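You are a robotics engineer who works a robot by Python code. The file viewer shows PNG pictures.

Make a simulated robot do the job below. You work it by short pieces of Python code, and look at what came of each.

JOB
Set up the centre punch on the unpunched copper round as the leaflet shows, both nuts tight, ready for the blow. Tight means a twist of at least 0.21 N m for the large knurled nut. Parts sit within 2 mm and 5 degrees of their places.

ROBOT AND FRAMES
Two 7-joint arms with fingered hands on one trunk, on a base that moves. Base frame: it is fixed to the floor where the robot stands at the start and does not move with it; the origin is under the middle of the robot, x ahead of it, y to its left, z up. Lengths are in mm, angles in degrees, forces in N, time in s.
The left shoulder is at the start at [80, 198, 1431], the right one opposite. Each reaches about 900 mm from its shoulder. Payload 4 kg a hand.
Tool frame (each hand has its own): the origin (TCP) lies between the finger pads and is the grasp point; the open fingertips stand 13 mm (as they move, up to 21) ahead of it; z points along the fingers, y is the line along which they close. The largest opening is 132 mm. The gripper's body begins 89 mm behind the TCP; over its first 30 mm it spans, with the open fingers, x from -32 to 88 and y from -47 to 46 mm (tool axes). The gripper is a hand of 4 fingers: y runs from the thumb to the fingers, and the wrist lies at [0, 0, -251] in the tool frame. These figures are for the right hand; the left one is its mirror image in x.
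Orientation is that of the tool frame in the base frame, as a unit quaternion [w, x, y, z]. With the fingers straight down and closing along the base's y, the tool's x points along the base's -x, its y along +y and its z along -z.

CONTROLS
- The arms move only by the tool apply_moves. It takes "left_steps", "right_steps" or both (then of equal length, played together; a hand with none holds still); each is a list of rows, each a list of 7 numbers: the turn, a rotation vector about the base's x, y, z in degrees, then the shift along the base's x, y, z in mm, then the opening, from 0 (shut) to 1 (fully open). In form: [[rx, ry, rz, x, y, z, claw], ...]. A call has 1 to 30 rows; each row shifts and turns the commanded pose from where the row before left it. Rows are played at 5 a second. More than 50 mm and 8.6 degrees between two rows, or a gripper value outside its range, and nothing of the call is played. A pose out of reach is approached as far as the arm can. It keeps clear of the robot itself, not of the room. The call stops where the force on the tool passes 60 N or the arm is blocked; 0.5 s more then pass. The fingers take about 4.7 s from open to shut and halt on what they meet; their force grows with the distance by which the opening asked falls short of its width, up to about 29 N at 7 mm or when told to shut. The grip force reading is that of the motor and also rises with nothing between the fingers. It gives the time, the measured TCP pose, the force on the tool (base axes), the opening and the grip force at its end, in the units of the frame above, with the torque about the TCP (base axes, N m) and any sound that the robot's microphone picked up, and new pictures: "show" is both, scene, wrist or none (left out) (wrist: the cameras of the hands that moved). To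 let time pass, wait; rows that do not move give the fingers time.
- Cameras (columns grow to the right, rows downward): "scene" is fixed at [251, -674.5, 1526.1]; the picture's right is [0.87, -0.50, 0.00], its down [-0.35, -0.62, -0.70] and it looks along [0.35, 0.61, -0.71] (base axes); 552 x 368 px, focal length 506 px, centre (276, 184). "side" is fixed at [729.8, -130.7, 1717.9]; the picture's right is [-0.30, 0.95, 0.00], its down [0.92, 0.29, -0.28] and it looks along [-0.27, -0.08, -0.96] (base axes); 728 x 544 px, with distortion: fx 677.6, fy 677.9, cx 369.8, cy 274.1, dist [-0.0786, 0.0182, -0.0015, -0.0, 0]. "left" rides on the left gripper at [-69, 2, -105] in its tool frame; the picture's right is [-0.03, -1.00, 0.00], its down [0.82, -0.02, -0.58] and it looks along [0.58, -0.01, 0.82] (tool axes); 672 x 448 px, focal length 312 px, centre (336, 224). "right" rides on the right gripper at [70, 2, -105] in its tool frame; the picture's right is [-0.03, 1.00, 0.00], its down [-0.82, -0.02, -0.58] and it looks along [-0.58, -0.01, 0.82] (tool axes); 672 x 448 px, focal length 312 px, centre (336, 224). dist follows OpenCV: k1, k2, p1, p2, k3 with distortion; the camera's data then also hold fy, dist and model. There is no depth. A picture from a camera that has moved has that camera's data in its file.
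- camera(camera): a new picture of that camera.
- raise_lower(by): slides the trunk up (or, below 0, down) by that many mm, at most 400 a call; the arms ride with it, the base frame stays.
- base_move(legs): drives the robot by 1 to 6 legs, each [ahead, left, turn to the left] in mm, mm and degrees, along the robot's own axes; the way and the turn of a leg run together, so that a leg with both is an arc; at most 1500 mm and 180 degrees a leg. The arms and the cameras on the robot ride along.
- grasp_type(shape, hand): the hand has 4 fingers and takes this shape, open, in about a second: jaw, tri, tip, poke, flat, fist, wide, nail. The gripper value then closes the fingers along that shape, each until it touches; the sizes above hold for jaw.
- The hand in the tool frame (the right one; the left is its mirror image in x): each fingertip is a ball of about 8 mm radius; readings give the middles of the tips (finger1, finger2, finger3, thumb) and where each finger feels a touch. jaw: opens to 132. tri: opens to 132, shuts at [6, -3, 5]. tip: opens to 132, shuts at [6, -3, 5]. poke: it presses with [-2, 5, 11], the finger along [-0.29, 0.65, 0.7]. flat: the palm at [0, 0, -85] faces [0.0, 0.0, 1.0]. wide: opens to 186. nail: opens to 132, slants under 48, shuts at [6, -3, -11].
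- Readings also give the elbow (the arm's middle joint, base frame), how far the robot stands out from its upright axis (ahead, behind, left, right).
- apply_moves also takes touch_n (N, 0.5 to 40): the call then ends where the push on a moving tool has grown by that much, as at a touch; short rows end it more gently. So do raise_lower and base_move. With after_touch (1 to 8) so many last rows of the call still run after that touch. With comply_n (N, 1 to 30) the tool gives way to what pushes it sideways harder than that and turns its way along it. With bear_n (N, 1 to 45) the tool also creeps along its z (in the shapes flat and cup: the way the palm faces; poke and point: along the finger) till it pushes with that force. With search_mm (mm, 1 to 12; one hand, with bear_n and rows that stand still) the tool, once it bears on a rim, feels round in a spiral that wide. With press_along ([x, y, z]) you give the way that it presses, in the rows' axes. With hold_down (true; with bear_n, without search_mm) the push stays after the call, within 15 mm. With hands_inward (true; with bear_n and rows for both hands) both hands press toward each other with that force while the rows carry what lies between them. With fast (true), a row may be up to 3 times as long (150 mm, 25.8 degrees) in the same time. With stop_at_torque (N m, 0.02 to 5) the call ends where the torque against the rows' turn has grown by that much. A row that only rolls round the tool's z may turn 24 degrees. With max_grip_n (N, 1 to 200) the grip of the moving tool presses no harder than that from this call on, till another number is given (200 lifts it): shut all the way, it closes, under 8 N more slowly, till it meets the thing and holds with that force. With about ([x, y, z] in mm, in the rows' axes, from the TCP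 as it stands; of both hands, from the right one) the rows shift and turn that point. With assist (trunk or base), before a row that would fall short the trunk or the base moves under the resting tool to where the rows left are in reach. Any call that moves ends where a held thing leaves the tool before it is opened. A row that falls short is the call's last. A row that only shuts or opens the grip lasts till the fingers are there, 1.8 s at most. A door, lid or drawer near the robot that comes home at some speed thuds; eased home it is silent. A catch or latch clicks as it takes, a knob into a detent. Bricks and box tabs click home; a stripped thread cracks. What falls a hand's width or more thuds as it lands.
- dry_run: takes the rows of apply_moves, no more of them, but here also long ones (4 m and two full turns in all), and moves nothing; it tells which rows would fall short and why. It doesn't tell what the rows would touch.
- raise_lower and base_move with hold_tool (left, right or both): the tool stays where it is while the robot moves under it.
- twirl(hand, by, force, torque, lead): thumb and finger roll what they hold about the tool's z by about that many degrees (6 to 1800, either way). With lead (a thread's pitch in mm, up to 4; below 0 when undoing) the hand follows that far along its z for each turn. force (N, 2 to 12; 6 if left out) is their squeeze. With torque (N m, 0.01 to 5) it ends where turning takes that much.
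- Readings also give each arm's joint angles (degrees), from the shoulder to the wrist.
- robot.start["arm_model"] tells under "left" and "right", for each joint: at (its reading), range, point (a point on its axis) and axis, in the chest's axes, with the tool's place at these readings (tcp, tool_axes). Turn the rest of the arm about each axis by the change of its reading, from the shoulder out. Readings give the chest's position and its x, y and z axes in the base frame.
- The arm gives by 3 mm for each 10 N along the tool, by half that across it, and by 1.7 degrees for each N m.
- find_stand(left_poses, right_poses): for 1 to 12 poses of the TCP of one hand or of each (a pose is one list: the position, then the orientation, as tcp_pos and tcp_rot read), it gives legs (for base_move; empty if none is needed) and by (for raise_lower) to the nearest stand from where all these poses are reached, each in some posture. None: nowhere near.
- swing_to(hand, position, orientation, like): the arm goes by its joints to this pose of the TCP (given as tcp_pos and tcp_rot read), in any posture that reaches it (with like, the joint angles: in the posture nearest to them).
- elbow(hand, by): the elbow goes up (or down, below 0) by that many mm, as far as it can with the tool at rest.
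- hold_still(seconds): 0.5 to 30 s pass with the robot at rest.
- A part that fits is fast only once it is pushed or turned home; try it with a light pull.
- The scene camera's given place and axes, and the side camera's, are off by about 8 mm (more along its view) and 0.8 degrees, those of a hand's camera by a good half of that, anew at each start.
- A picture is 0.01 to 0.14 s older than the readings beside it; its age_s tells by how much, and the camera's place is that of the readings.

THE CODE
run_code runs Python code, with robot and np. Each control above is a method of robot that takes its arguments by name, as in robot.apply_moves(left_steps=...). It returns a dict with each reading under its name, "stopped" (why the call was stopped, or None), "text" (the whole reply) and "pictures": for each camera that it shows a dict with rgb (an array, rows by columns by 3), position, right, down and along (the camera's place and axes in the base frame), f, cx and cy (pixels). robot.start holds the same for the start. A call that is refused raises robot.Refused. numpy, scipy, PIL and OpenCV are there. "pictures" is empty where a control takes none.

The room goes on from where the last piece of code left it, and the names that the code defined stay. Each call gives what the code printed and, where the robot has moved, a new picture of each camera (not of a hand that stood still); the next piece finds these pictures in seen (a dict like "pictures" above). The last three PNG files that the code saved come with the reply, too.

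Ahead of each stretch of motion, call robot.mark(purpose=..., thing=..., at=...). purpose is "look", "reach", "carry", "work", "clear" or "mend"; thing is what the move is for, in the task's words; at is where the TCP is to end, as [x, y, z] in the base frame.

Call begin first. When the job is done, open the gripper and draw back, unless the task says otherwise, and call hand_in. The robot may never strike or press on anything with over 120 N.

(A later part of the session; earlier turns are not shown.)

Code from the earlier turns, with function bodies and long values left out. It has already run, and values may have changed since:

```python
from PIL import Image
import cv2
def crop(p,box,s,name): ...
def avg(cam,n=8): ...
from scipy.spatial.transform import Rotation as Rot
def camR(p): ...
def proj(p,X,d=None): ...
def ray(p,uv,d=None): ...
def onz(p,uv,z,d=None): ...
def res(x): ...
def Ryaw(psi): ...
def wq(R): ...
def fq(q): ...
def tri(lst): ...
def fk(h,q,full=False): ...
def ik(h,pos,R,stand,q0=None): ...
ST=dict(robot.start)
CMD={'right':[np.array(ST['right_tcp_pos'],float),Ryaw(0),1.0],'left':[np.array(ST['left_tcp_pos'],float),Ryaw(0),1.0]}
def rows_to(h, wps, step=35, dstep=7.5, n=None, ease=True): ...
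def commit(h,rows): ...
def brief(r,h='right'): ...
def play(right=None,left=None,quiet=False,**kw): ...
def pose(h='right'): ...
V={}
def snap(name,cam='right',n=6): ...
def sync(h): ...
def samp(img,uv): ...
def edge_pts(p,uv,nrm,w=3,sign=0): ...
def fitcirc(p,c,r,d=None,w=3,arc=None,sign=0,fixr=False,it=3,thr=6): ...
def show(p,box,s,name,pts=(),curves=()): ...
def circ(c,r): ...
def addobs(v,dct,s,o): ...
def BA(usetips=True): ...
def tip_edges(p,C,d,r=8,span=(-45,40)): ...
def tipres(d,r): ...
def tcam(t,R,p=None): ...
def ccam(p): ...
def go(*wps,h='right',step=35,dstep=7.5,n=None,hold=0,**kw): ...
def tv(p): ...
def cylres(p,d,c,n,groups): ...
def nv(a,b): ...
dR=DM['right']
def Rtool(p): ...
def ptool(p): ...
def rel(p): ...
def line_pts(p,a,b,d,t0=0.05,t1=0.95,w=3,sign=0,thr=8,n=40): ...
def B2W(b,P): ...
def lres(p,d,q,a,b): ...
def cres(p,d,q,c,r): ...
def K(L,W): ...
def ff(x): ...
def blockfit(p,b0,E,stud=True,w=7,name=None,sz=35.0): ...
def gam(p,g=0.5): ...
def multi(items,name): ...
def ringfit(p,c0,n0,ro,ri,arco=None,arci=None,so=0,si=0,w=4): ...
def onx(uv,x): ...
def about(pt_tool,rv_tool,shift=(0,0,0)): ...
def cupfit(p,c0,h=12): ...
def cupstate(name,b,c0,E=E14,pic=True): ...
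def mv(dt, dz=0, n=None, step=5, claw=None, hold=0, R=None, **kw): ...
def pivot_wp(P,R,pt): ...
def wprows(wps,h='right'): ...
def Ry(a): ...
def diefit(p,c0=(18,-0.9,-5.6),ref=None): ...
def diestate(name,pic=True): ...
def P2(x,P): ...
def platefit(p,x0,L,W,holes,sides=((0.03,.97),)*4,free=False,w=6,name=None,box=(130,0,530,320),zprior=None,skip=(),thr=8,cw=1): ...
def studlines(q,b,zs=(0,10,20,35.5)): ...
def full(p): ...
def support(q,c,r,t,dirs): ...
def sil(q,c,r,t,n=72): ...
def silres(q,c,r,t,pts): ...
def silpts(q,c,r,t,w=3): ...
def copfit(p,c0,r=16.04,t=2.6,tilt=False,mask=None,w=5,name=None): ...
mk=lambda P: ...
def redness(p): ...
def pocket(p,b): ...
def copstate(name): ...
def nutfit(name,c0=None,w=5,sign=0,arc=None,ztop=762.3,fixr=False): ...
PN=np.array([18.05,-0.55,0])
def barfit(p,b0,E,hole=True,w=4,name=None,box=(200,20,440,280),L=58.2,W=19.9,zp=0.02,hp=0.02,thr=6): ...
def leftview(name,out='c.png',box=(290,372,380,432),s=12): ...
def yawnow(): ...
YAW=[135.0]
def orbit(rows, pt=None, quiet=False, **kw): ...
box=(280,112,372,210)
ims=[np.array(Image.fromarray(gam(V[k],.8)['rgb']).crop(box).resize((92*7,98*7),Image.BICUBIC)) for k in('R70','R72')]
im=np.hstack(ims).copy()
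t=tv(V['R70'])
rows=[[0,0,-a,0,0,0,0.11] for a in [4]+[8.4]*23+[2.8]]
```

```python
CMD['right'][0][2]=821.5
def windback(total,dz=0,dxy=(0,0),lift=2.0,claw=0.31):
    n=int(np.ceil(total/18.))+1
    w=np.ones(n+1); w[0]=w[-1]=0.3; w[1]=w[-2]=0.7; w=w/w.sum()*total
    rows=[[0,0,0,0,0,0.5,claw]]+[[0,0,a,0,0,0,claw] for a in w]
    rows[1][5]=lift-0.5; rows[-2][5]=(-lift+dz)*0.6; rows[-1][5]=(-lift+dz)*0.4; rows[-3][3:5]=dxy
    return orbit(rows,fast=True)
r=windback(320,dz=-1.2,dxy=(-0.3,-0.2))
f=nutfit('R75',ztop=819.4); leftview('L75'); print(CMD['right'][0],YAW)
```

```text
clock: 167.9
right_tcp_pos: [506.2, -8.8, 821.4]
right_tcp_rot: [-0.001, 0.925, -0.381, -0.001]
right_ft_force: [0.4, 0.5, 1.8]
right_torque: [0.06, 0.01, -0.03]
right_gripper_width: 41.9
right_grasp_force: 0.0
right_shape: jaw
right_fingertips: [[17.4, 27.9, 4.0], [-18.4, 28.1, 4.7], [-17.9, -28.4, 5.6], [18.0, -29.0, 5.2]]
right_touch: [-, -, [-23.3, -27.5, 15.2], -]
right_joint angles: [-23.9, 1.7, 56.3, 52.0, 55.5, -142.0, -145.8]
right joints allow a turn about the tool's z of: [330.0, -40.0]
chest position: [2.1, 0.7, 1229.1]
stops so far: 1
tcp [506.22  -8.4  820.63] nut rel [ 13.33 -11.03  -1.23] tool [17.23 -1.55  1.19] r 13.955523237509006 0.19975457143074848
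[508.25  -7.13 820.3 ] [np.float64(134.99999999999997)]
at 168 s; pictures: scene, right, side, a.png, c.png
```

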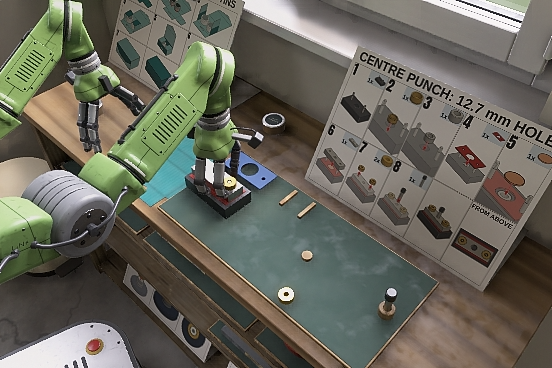

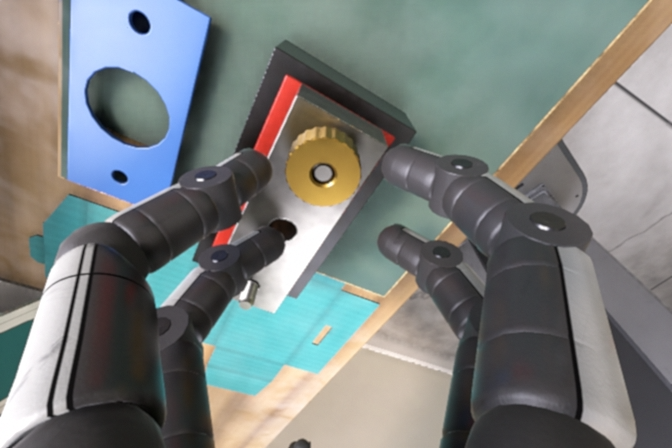

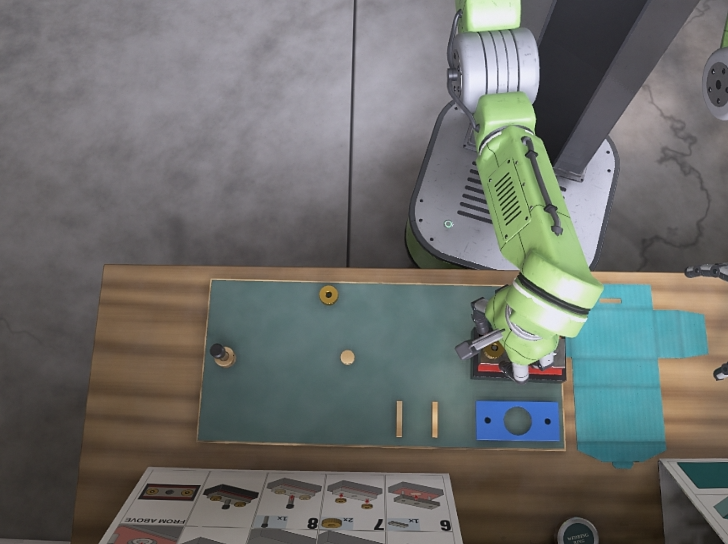

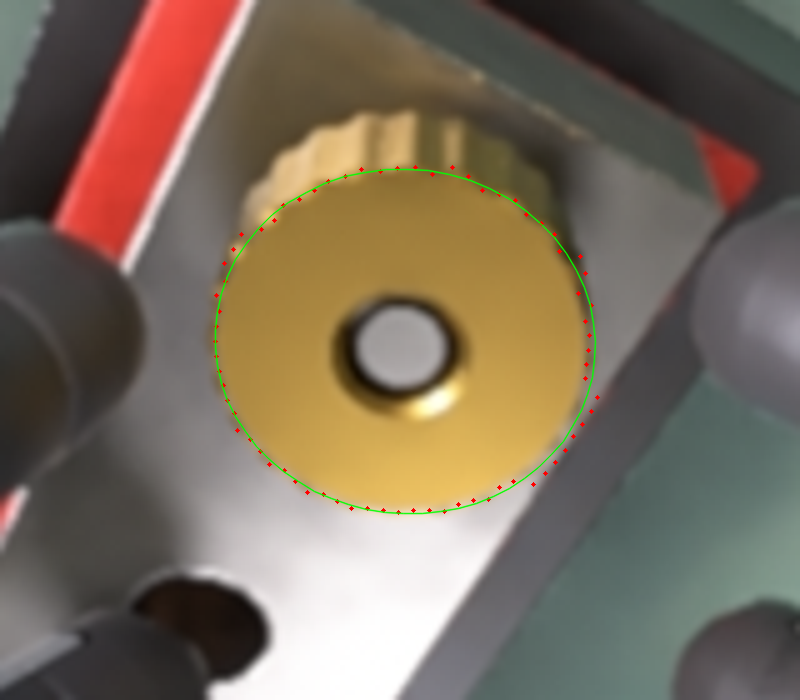

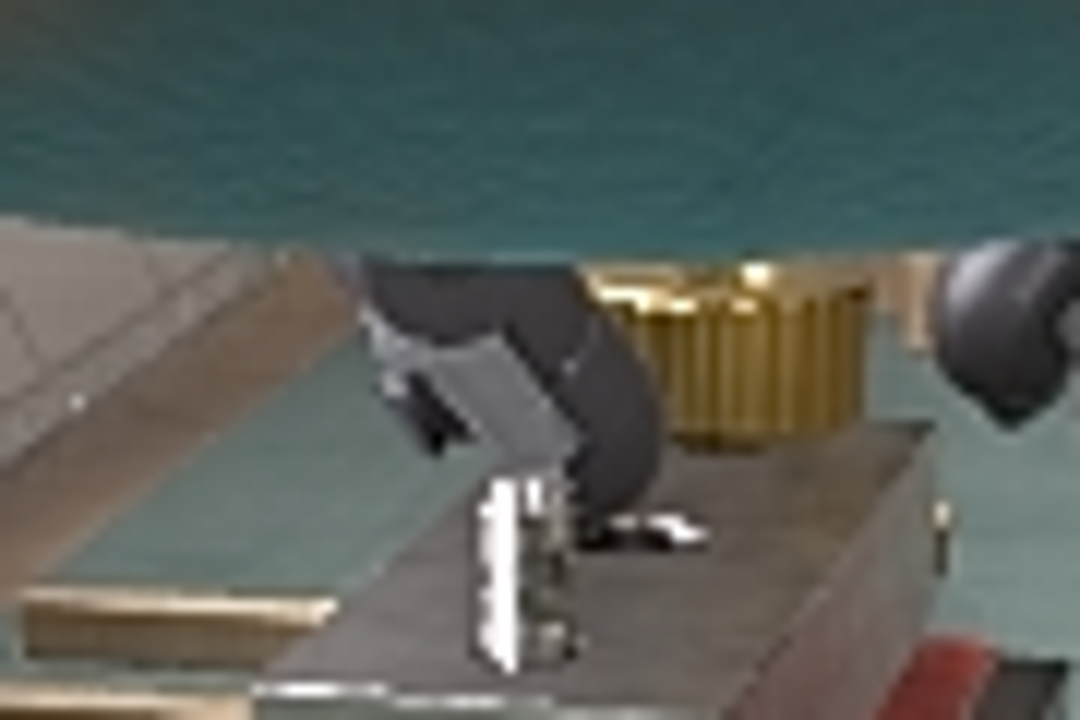

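```python
def axis_torque(r,pt=None):
    a=CMD['right'][1].apply(PN if pt is None else pt)/1000; F=np.array(r.get('right_mean force',r['right_ft_force'])); Tq=np.array(r['right_torque'])
    return (Tq-np.cross(a,F))[2]
def stroke(total,dxy=(0,0),dz=0,pitch=1.25,lim=0.2,grip=10,n=26):
    w=np.ones(n); w[0]=w[-1]=0.4; w=w/w.sum()*total
    r=orbit([[0,0,0,dxy[0],dxy[1],dz,0.24],[0,0,0,0,0,0,0.11]],max_grip_n=grip,quiet=True)
    print('grip',r['right_grasp_force'],r['right_fingertips'],r['right_ft_force'])
    if r['right_gripper_width']<16: print('no grip'); return r
    return orbit([[0,0,-a,0,0,-a*pitch/360,0.11] for a in w],fast=bool(w.max()>8.5),stop_at_torque=lim)
r=stroke(320,dxy=(0.2,0.3),dz=0.2)
f=nutfit('R76',ztop=818.3); leftview('L76'); print(CMD['right'][0],YAW,axis_torque(r))
```

```text
grip 10.0 [[17.2, 19.3, 5.3], [-18.3, 6.3, 0.9], [-17.8, -5.5, 1.3], [19.6, -20.5, 4.3]] [1.0, -1.3, 0.0]
clock: 175.7
right_tcp_pos: [503.1, -18.9, 819.7]
right_tcp_rot: [0.0, 0.999, -0.042, -0.003]
right_ft_force: [0.5, -1.5, 0.2]
right_torque: [-0.05, 0.03, 0.05]
right_gripper_width: 22.5
right_grasp_force: 10.0
right_shape: jaw
right_fingertips: [[17.2, 19.3, 5.3], [-18.3, 6.3, 0.9], [-17.8, -5.5, 1.3], [19.6, -20.5, 4.3]]
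right_touch: [[16.8, 15.5, 8.0], -, -, [17.7, -14.6, 5.3]]
right_joint angles: [-22.9, -7.2, 86.0, 19.3, 42.0, -121.6, 159.7]
right joints allow a turn about the tool's z of: [10.0, -360.0]
chest position: [2.5, 1.6, 1227.7]
stops so far: 1
tcp [502.75 -19.14 820.06] nut rel [16.54 -1.04 -1.76] tool [16.57 -0.36  1.68] r 13.735511265301973 0.1694895526281721
[503.57 -18.17 819.39] [np.float64(-185.00000000000009)] 0.07653124790227843
at 176 s; pictures: scene, right, side, a.png, c.png
```

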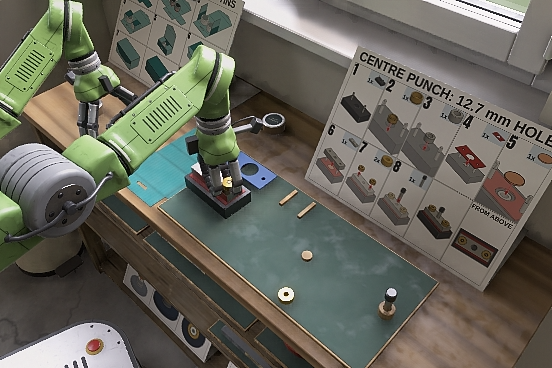

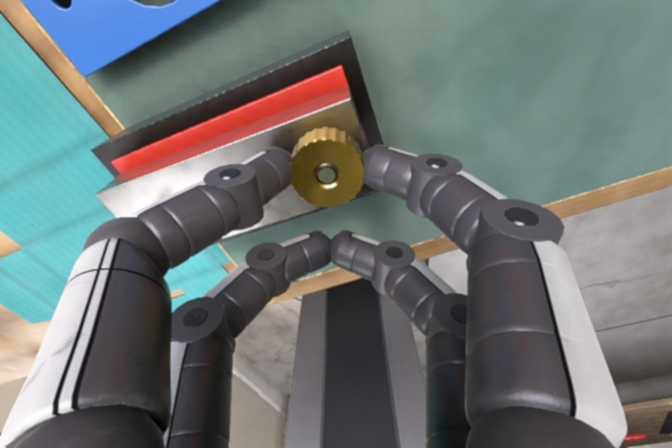

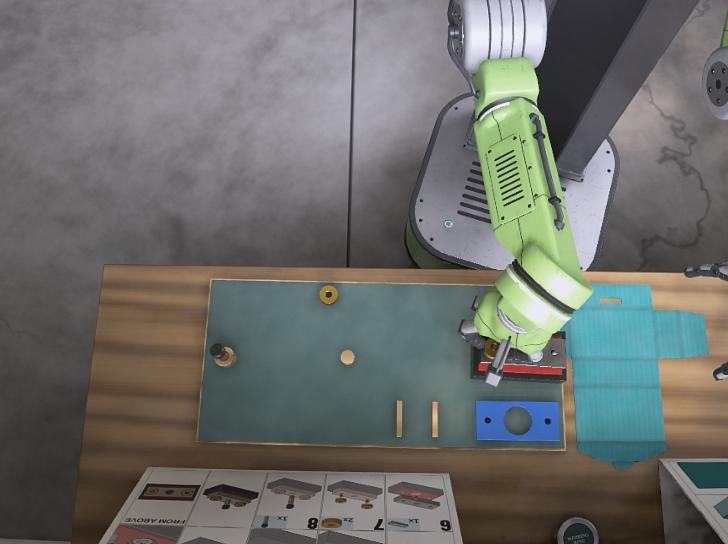

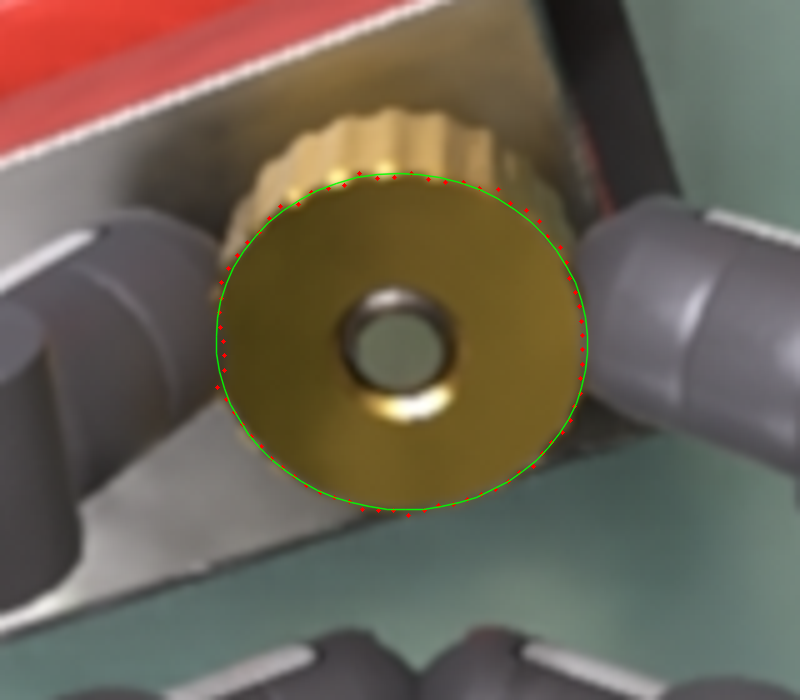

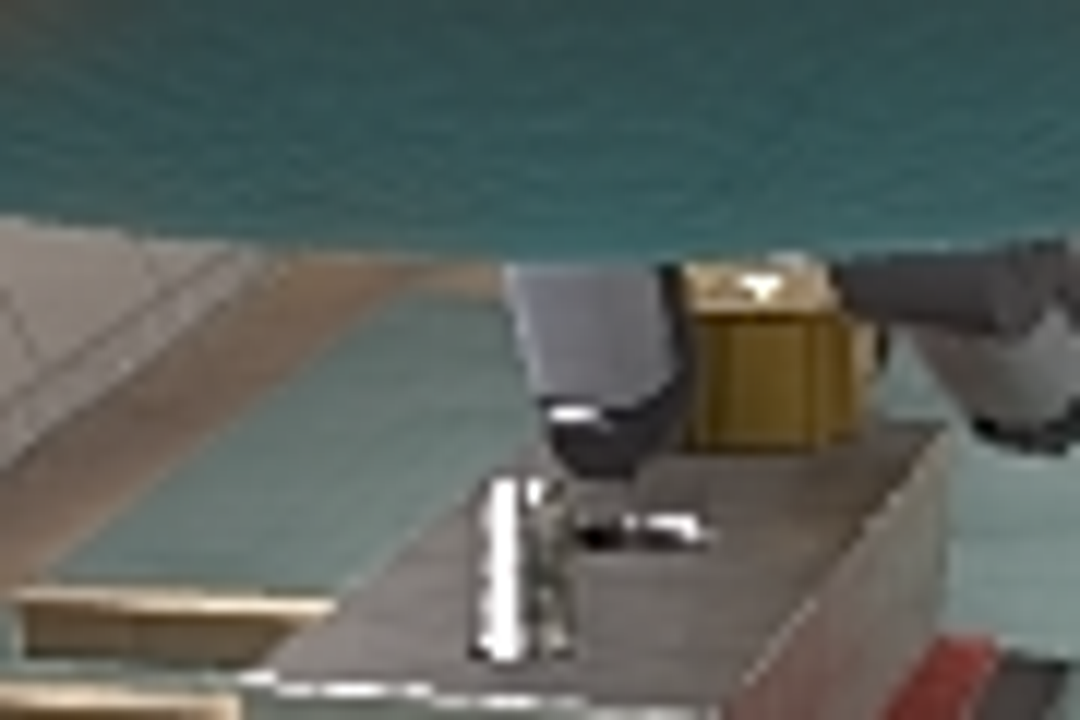

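```python
r=windback(320,dz=0.3,dxy=(0,0),lift=3.0)
f=nutfit('R77',ztop=818.3); leftview('L77'); print(CMD['right'][0],YAW)
```

```text
clock: 181.2
right_tcp_pos: [507.1, -8.0, 820.4]
right_tcp_rot: [-0.001, 0.925, -0.38, 0.001]
right_ft_force: [0.3, -0.2, 0.3]
right_torque: [0.02, -0.01, -0.03]
right_gripper_width: 41.3
right_grasp_force: 0.0
right_shape: jaw
right_fingertips: [[18.0, 27.5, 4.5], [-17.7, 27.9, 5.4], [-18.6, -27.8, 5.3], [17.5, -27.6, 5.3]]
right_joint angles: [-24.1, 6.7, 43.5, 64.1, 62.9, -151.4, -138.3]
right joints allow a turn about the tool's z of: [330.0, -40.0]
chest position: [2.6, 1.2, 1227.5]
stops so far: 1
tcp [507.68  -8.04 820.59] nut rel [ 13.06 -11.73  -2.29] tool [17.53 -0.83  2.32] r 13.74357792199019 0.14277309864022225
[508.45  -6.83 819.69] [np.float64(134.99999999999991)]
at 181 s; pictures: scene, right, side, a.png, c.png
```

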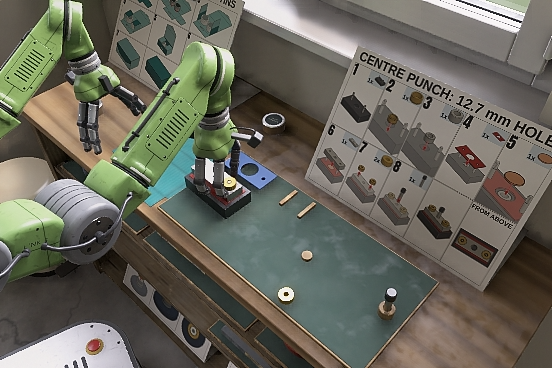

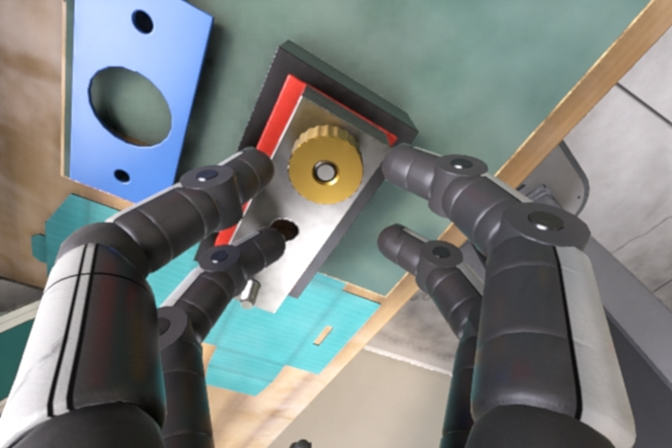

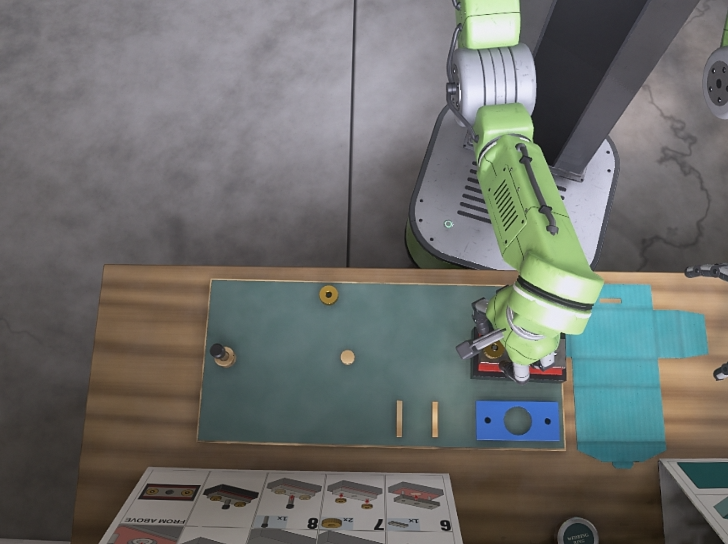

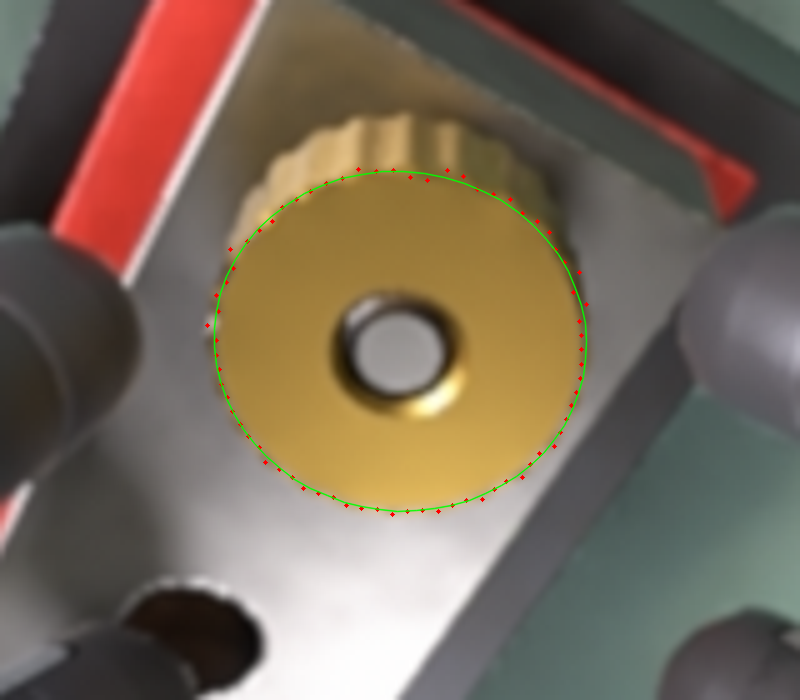

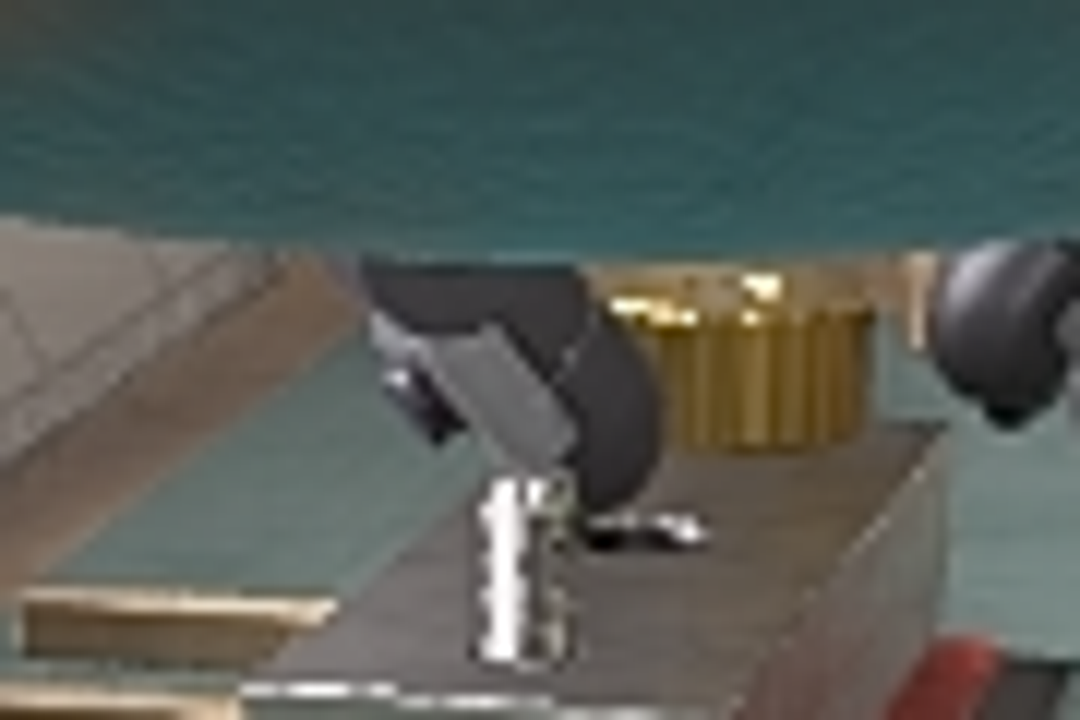

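```python
print([j['range'] for j in robot.start['arm_model']['right']['joints']] if 'joints' in robot.start['arm_model']['right'] else robot.start['arm_model']['right'], ST['right_elbow'])
r=stroke(320,dxy=(-0.3,0.0),dz=0,pitch=0.6)
f=nutfit('R78',ztop=817.2); leftview('L78'); print(CMD['right'][0],YAW,axis_torque(r),ST['right_elbow'])
```

```text
{'at': [25.7, -43.24, 62.77, 87.53, 51.33, -136.4, -64.36], 'range': [[-107.0, 107.0], [-66.0, 124.0], [-26.0, 95.0], [2.0, 147.0], [-164.0, 164.0], [-164.0, 164.0], [-172.0, 172.0]], 'point': [[78.4, -196.8, 100.4], [78.5, -196.8, 0.3], [-25.0, -147.0, -122.2], [56.3, -186.1, -268.3], [150.0, -231.2, -274.0], [328.6, -317.2, -212.8], [328.7, -317.2, -282.8]], 'axis': [[0.001, -0.0005, -1.0], [-0.4336, -0.9011, 0.0], [-0.4336, -0.9011, 0.0], [-0.4336, -0.9011, 0.0], [0.8611, -0.4144, 0.2946], [0.3756, -0.7812, -0.4987], [0.0015, -0.0012, -1.0]], 'slides': [False, False, False, False, False, False, False], 'tcp': [329.0, -317.5, -464.2], 'tool_axes': [[-1.0, -0.0002, -0.0015], [-0.0002, 1.0, -0.0012], [0.0015, -0.0012, -1.0]]} [235.4, -127.1, 979.0]
grip 9.9 [[18.1, 18.7, 5.3], [-17.2, 6.4, 1.5], [-17.7, -7.1, 0.5], [18.3, -19.5, 5.2]] [0.4, -0.2, -0.8]
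clock: 188.4
right_tcp_pos: [501.3, -19.8, 819.5]
right_tcp_rot: [-0.002, 0.999, -0.042, -0.002]
right_ft_force: [0.2, -2.5, -0.6]
right_torque: [0.0, 0.07, -0.03]
right_gripper_width: 20.4
right_grasp_force: 10.0
right_shape: jaw
right_fingertips: [[18.1, 18.7, 5.3], [-17.2, 6.4, 1.5], [-17.7, -7.1, 0.5], [18.6, -19.3, 5.6]]
right_touch: [[18.4, 13.4, 5.8], -, -, [18.7, -14.0, 5.1]]
right_joint angles: [-22.8, -6.4, 94.9, 4.7, 38.0, -114.2, 155.2]
right joints allow a turn about the tool's z of: [10.0, -360.0]
chest position: [2.9, 0.8, 1227.5]
stops so far: 1
tcp [501.37 -19.99 819.61] nut rel [17.07 -1.29 -2.41] tool [17.13 -0.12  2.33] r 13.630812635206313 0.2347354808548756
[503.27 -18.17 819.16] [np.float64(-185.00000000000014)] 0.014868074083139081 [217.8, -141.7, 1092.6]
at 188 s; pictures: scene, right, side, a.png, c.png
```

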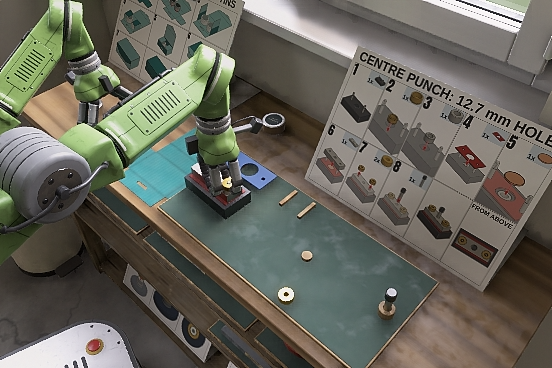

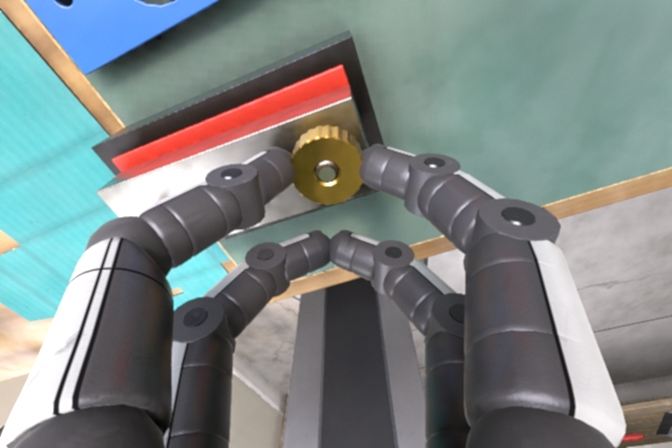

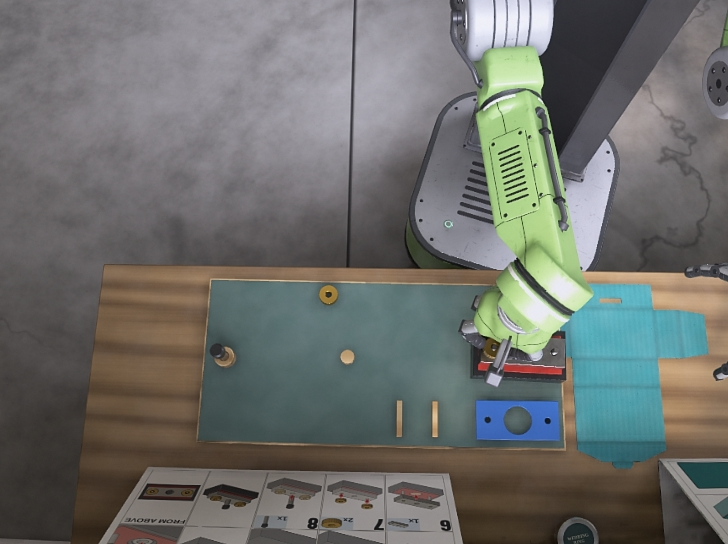

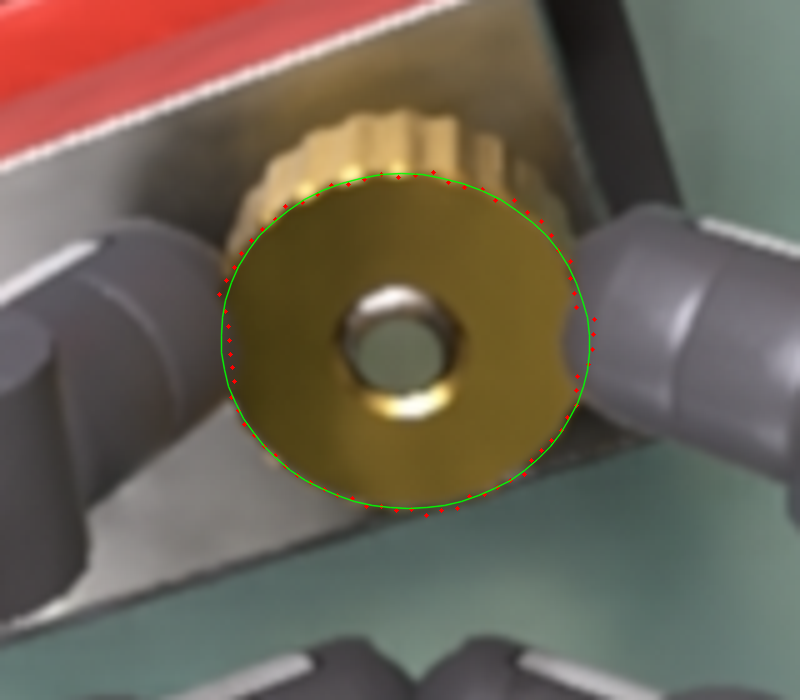

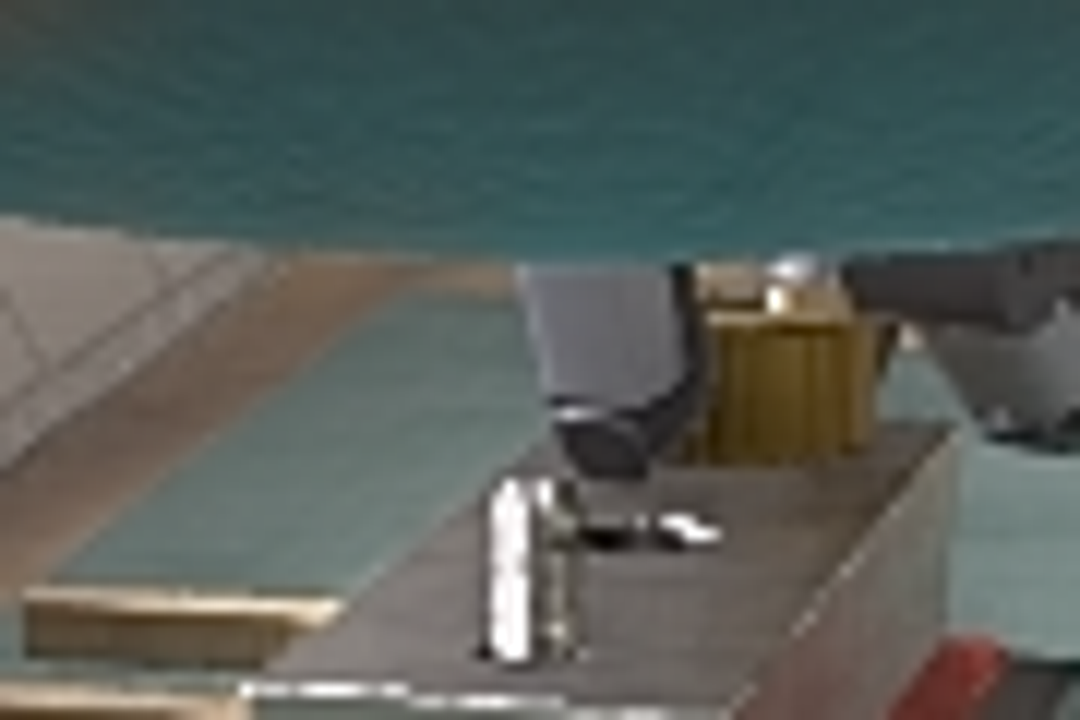

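```python
r=windback(245,dz=0.0,dxy=(0.2,0),lift=3.0)
f=nutfit('R79',ztop=817.2); leftview('L79'); print(CMD['right'][0],YAW)
```

```text
clock: 193.2
right_tcp_pos: [527.3, -3.3, 820.3]
right_tcp_rot: [-0.001, -0.503, 0.864, -0.001]
right_ft_force: [0.5, 0.3, 0.8]
right_torque: [0.0, 0.01, -0.01]
right_gripper_width: 39.7
right_grasp_force: 0.1
right_shape: jaw
right_fingertips: [[17.7, 28.1, 4.9], [-17.6, 28.4, 5.0], [-17.5, -27.4, 5.3], [17.7, -28.2, 5.6]]
right_touch: [[14.8, 27.8, 15.6], -, -, -]
right_joint angles: [-23.5, 6.1, 58.9, 42.2, 51.4, -136.7, -75.4]
right joints allow a turn about the tool's z of: [260.0, -120.0]
chest position: [1.8, 1.4, 1223.1]
stops so far: 1
tcp [528.58  -3.75 820.4 ] nut rel [ -7.85 -15.72  -3.2 ] tool [17.54 -0.93  3.25] r 13.886505200239432 0.12819916885461957
[530.05  -3.29 819.16] [np.float64(59.99999999999986)]
at 193 s; pictures: scene, right, side, a.png, c.png
```

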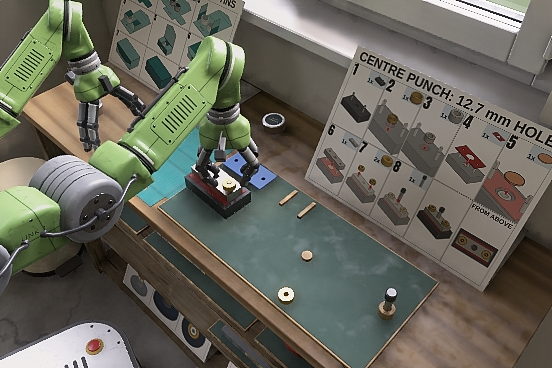

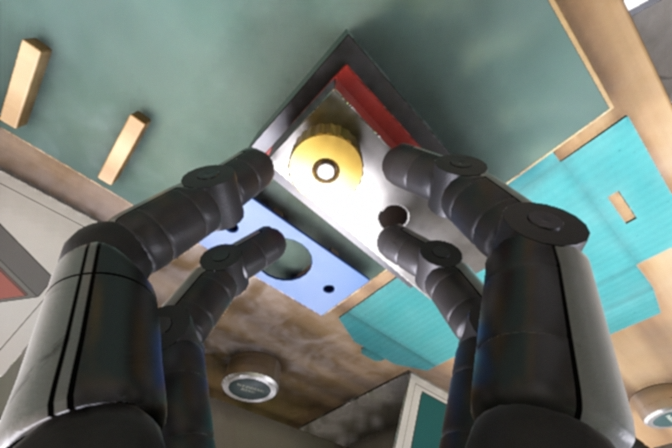

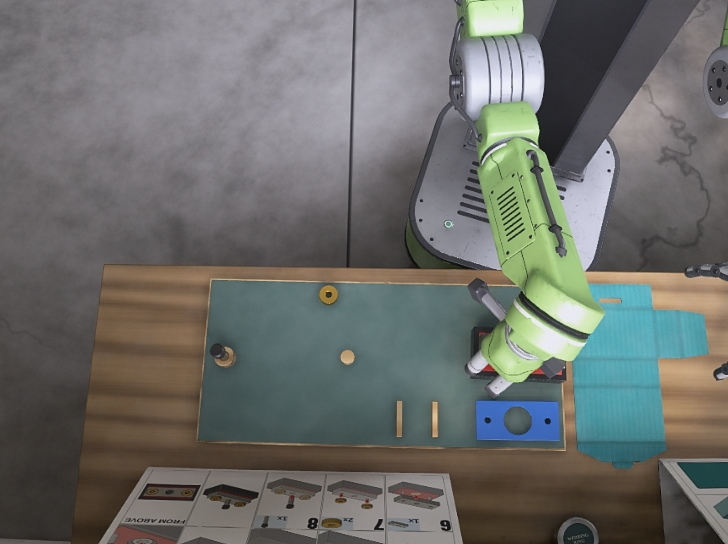

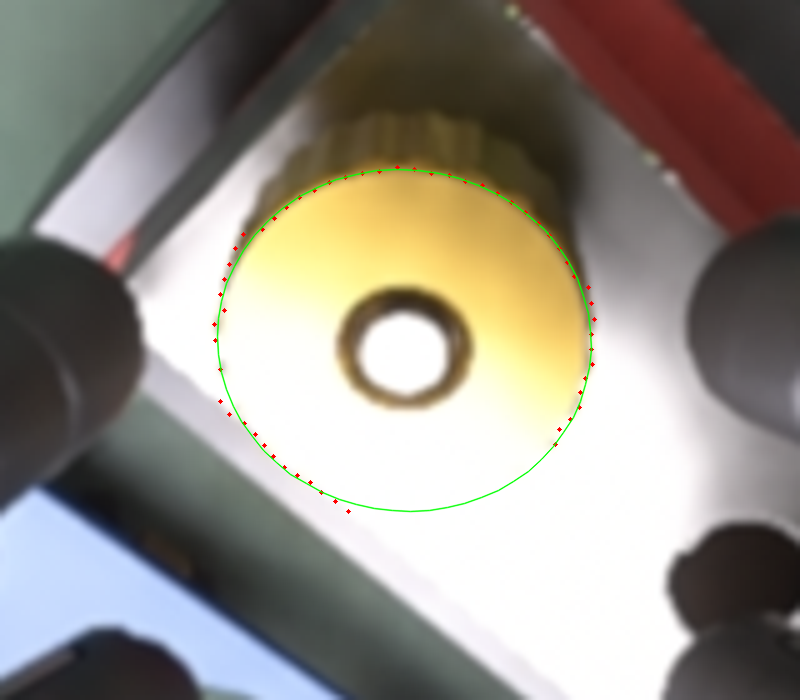

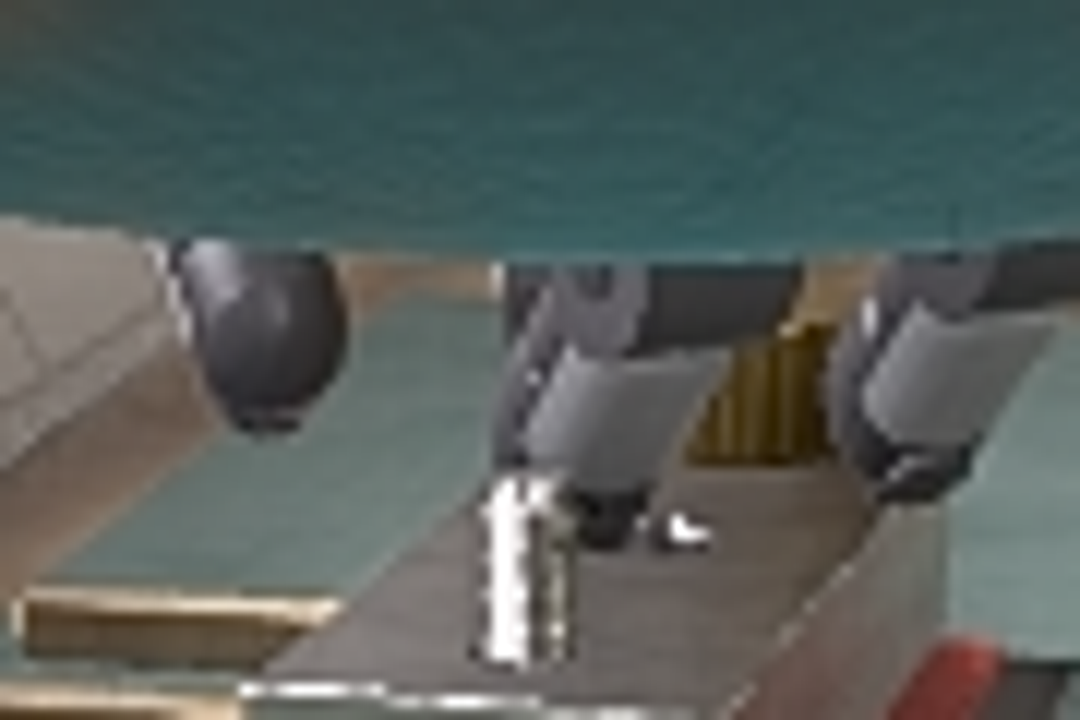

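```python
Ypre=YAW[0]; Ppre=CMD['right'][0]+CMD['right'][1].apply(PN)
r=stroke(236,dxy=(0,0),dz=0,pitch=0.0,lim=0.17,grip=16,n=30)
def resync(r,Ypre):
    # after a stop: take the measured yaw
    P=CMD['right'][0]+CMD['right'][1].apply(PN)
    v=fq(r['right_tcp_rot']).apply([-1,0,0]); y=np.degrees(np.arctan2(v[1],v[0]))
    y=Ypre+5-((Ypre+5-y)%360); YAW[0]=y; CMD['right'][1]=Ryaw(y); CMD['right'][0]=P-Ryaw(y).apply(PN)
if r['stopped']: resync(r,Ypre)
f=nutfit('R80',ztop=816.9); leftview('L80'); print(CMD['right'][0],YAW,axis_torque(r))
```

```text
grip 15.6 [[18.5, 17.5, 3.9], [-17.8, 4.2, 0.6], [-17.9, -4.4, 1.5], [18.2, -18.6, 5.6]] [-0.6, 0.3, -1.0]
clock: 201.5
right_tcp_pos: [501.6, -23.3, 820.2]
right_tcp_rot: [-0.002, 0.999, 0.042, 0.001]
right_ft_force: [-0.8, -1.3, 0.3]
right_torque: [-0.03, 0.05, 0.08]
right_gripper_width: 21.3
right_grasp_force: 15.9
right_shape: jaw
right_fingertips: [[17.6, 17.8, 4.9], [-17.8, 4.2, 0.6], [-17.9, -4.4, 1.5], [18.4, -19.0, 3.8]]
right_touch: [[17.5, 13.3, 4.6], -, -, [18.4, -14.7, 4.8]]
right_joint angles: [-22.6, -7.2, 95.3, 6.8, 38.8, -116.2, 146.7]
right joints allow a turn about the tool's z of: [20.0, -350.0]
chest position: [2.0, 0.7, 1218.6]
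stops so far: 1
tcp [502.19 -22.58 819.84] nut rel [17.12  2.11 -2.94] tool [17.23 -0.68  2.97] r 13.585383639033079 0.20951845573117467
[503.53 -21.01 819.16] [np.float64(-176.0000000000002)] 0.10191175289764029
at 202 s; pictures: scene, right, side, a.png, c.png
```

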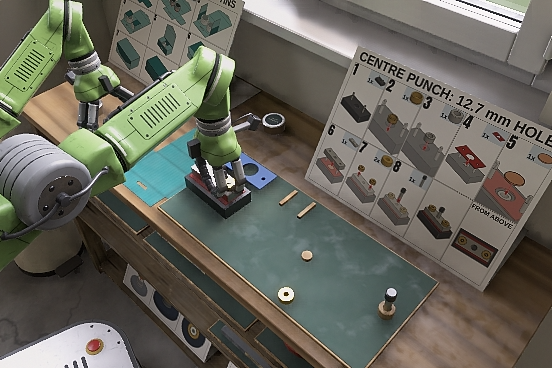

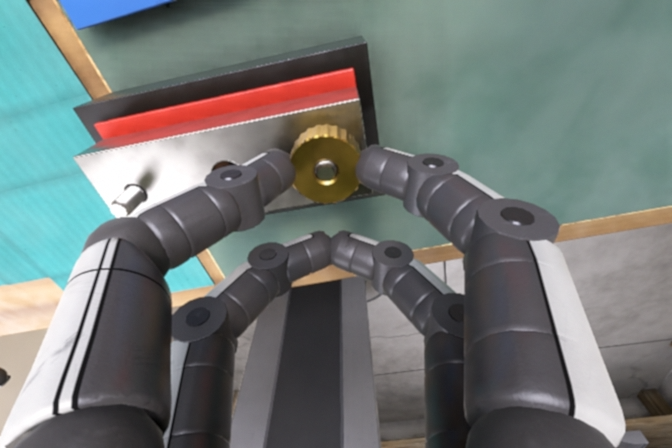

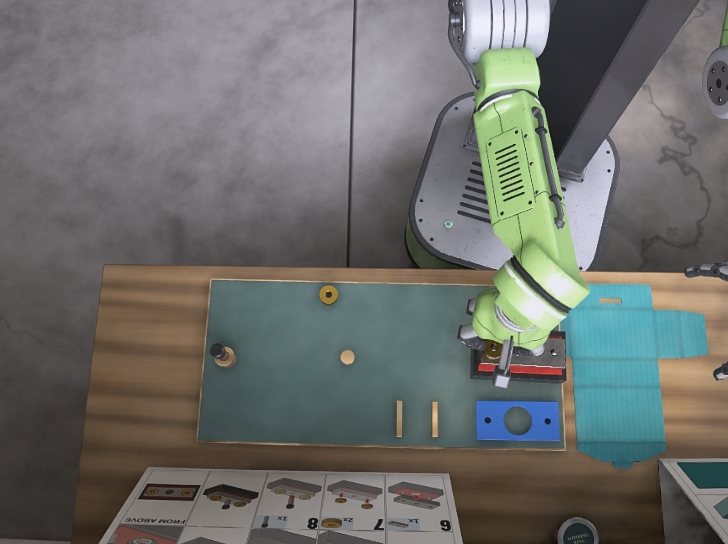

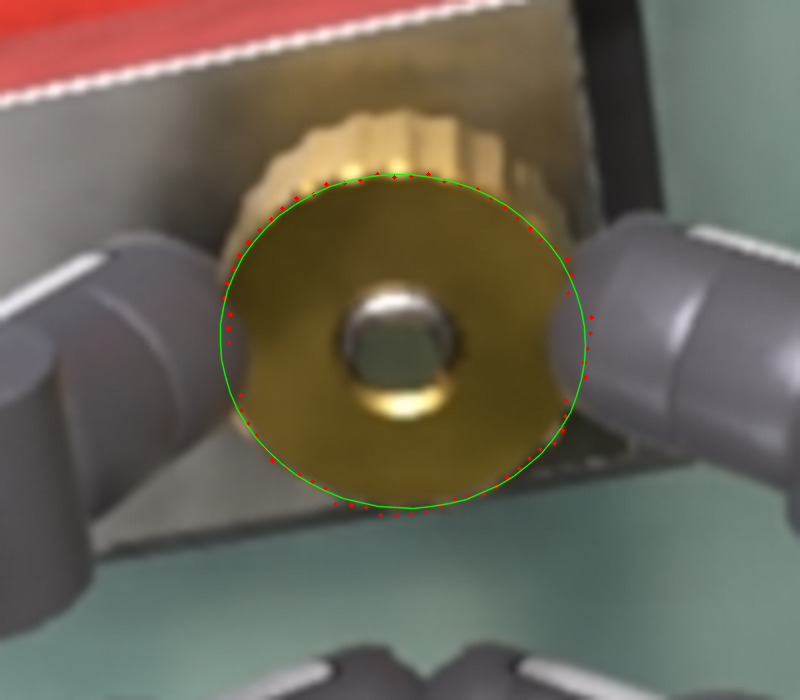

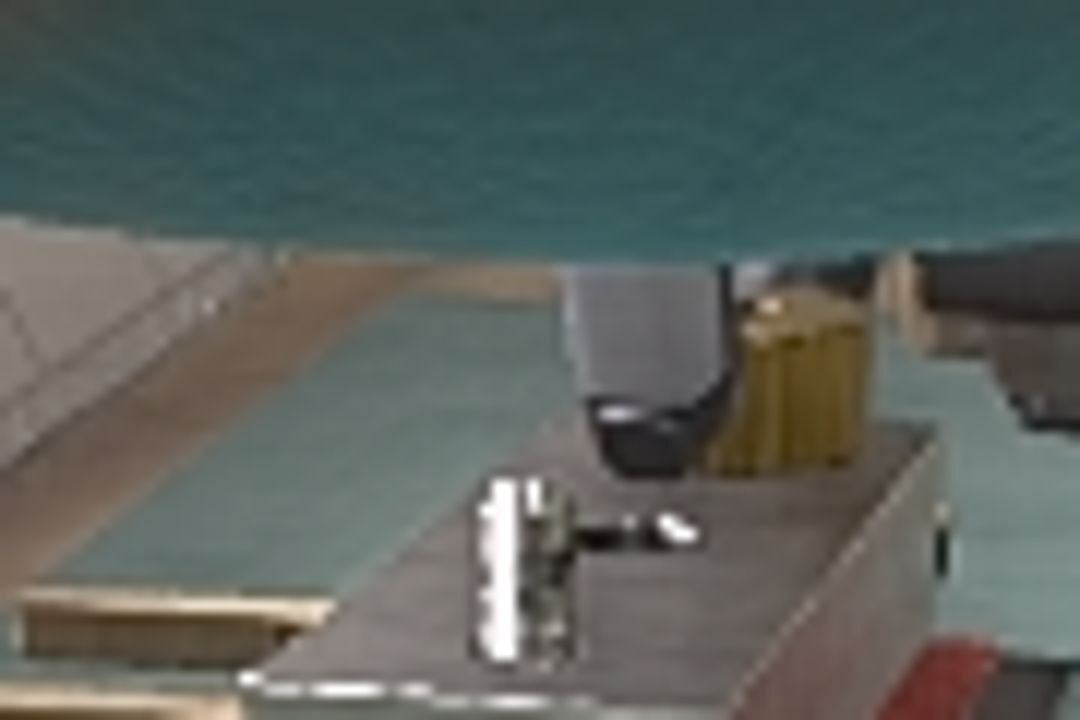

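```python
def readtq(n=3):
    o=[]
    for i in range(n):
        r=robot.hold_still(seconds=0.5); ST.update(r); o.append(axis_torque(r))
    print('axis torque',np.round(o,3),'force',r.get('right_mean force'),r['right_torque']); return np.mean(o)
Ypre=YAW[0]
r=orbit([[0,0,-4,0,0,0,0.11]]*4,stop_at_torque=0.22)
if r['stopped']: resync(r,Ypre)
print(axis_torque(r)); readtq(2)
f=nutfit('R81',ztop=816.5)
```

```text
clock: 203.6
right_tcp_pos: [503.0, -16.5, 821.0]
right_tcp_rot: [-0.004, 0.995, -0.098, -0.002]
right_ft_force: [-2.0, 0.5, 0.0]
right_torque: [0.0, 0.07, 0.14]
right_gripper_width: 21.3
right_grasp_force: 16.1
right_shape: jaw
right_fingertips: [[17.6, 17.8, 4.9], [-17.8, 4.2, 0.6], [-17.9, -4.4, 1.5], [17.9, -19.6, 3.9]]
right_touch: [[17.5, 13.1, 5.3], -, -, [17.5, -14.7, 4.1]]
right_joint angles: [-22.9, -6.4, 94.7, 7.1, 39.8, -117.3, 163.5]
right joints allow a turn about the tool's z of: [10.0, -360.0]
chest position: [2.3, -0.0, 1215.2]
stops so far: 1
0.1375446918661166
axis torque [0.14 0.18] force [-1.3, 0.69, 0.27] [0.01, 0.05, 0.19]
tcp [502.61 -16.61 820.63] nut rel [16.74 -2.44 -4.13] tool [16.91 -0.83  4.05] r 13.751621684074394 0.14846244501478445
at 205 s; pictures: scene, right, side, a.png
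```

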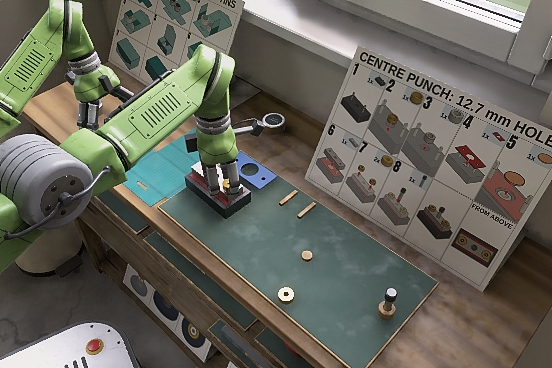

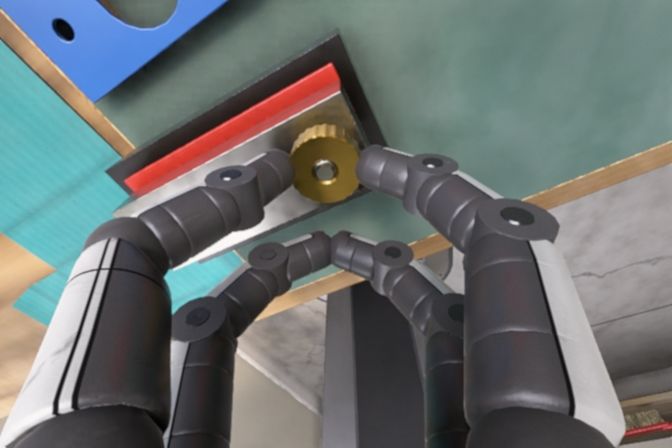

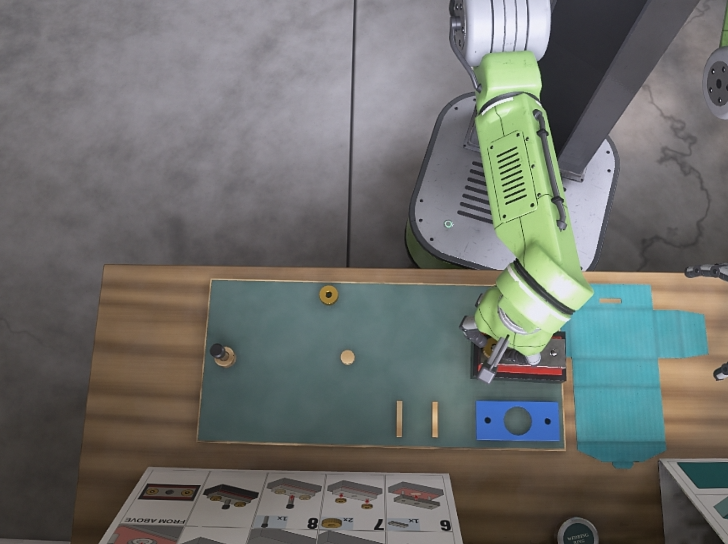

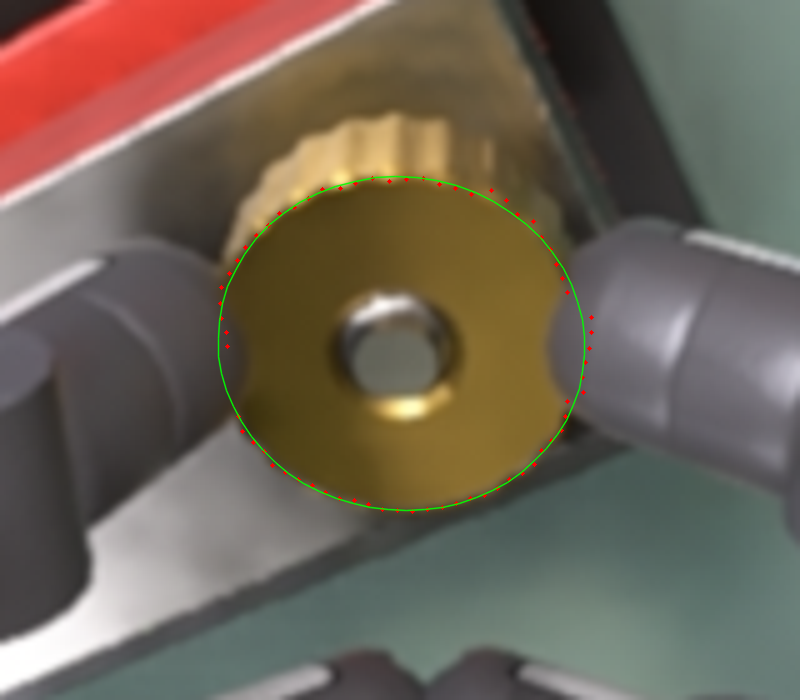

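```python
r=windback(85,dz=-0.8,dxy=(-0.4,0),lift=2.0)
f=nutfit('R82',ztop=816.5); print(CMD['right'][0],YAW)
```

```text
clock: 207.4
right_tcp_pos: [515.4, -40.1, 821.8]
right_tcp_rot: [-0.001, 0.799, 0.601, -0.002]
right_ft_force: [-0.3, 0.6, 0.3]
right_torque: [-0.01, -0.04, -0.03]
right_gripper_width: 42.3
right_grasp_force: 0.0
right_shape: jaw
right_fingertips: [[17.4, 27.5, 5.0], [-18.0, 27.9, 5.1], [-17.8, -28.3, 5.1], [17.8, -28.8, 4.1]]
right_joint angles: [-20.1, -5.3, 86.0, 19.1, 43.4, -124.3, 79.8]
right joints allow a turn about the tool's z of: [90.0, -280.0]
chest position: [2.1, -0.2, 1215.3]
stops so far: 1
tcp [515.6  -40.   821.17] nut rel [ 4.44 17.67 -4.67] tool [18.22 -0.63  4.61] r 13.763110344699282 0.2135067434308091
[516.35 -36.62 818.36] [np.float64(-107.0000000000002)]
at 207 s; pictures: scene, right, side, a.png
```

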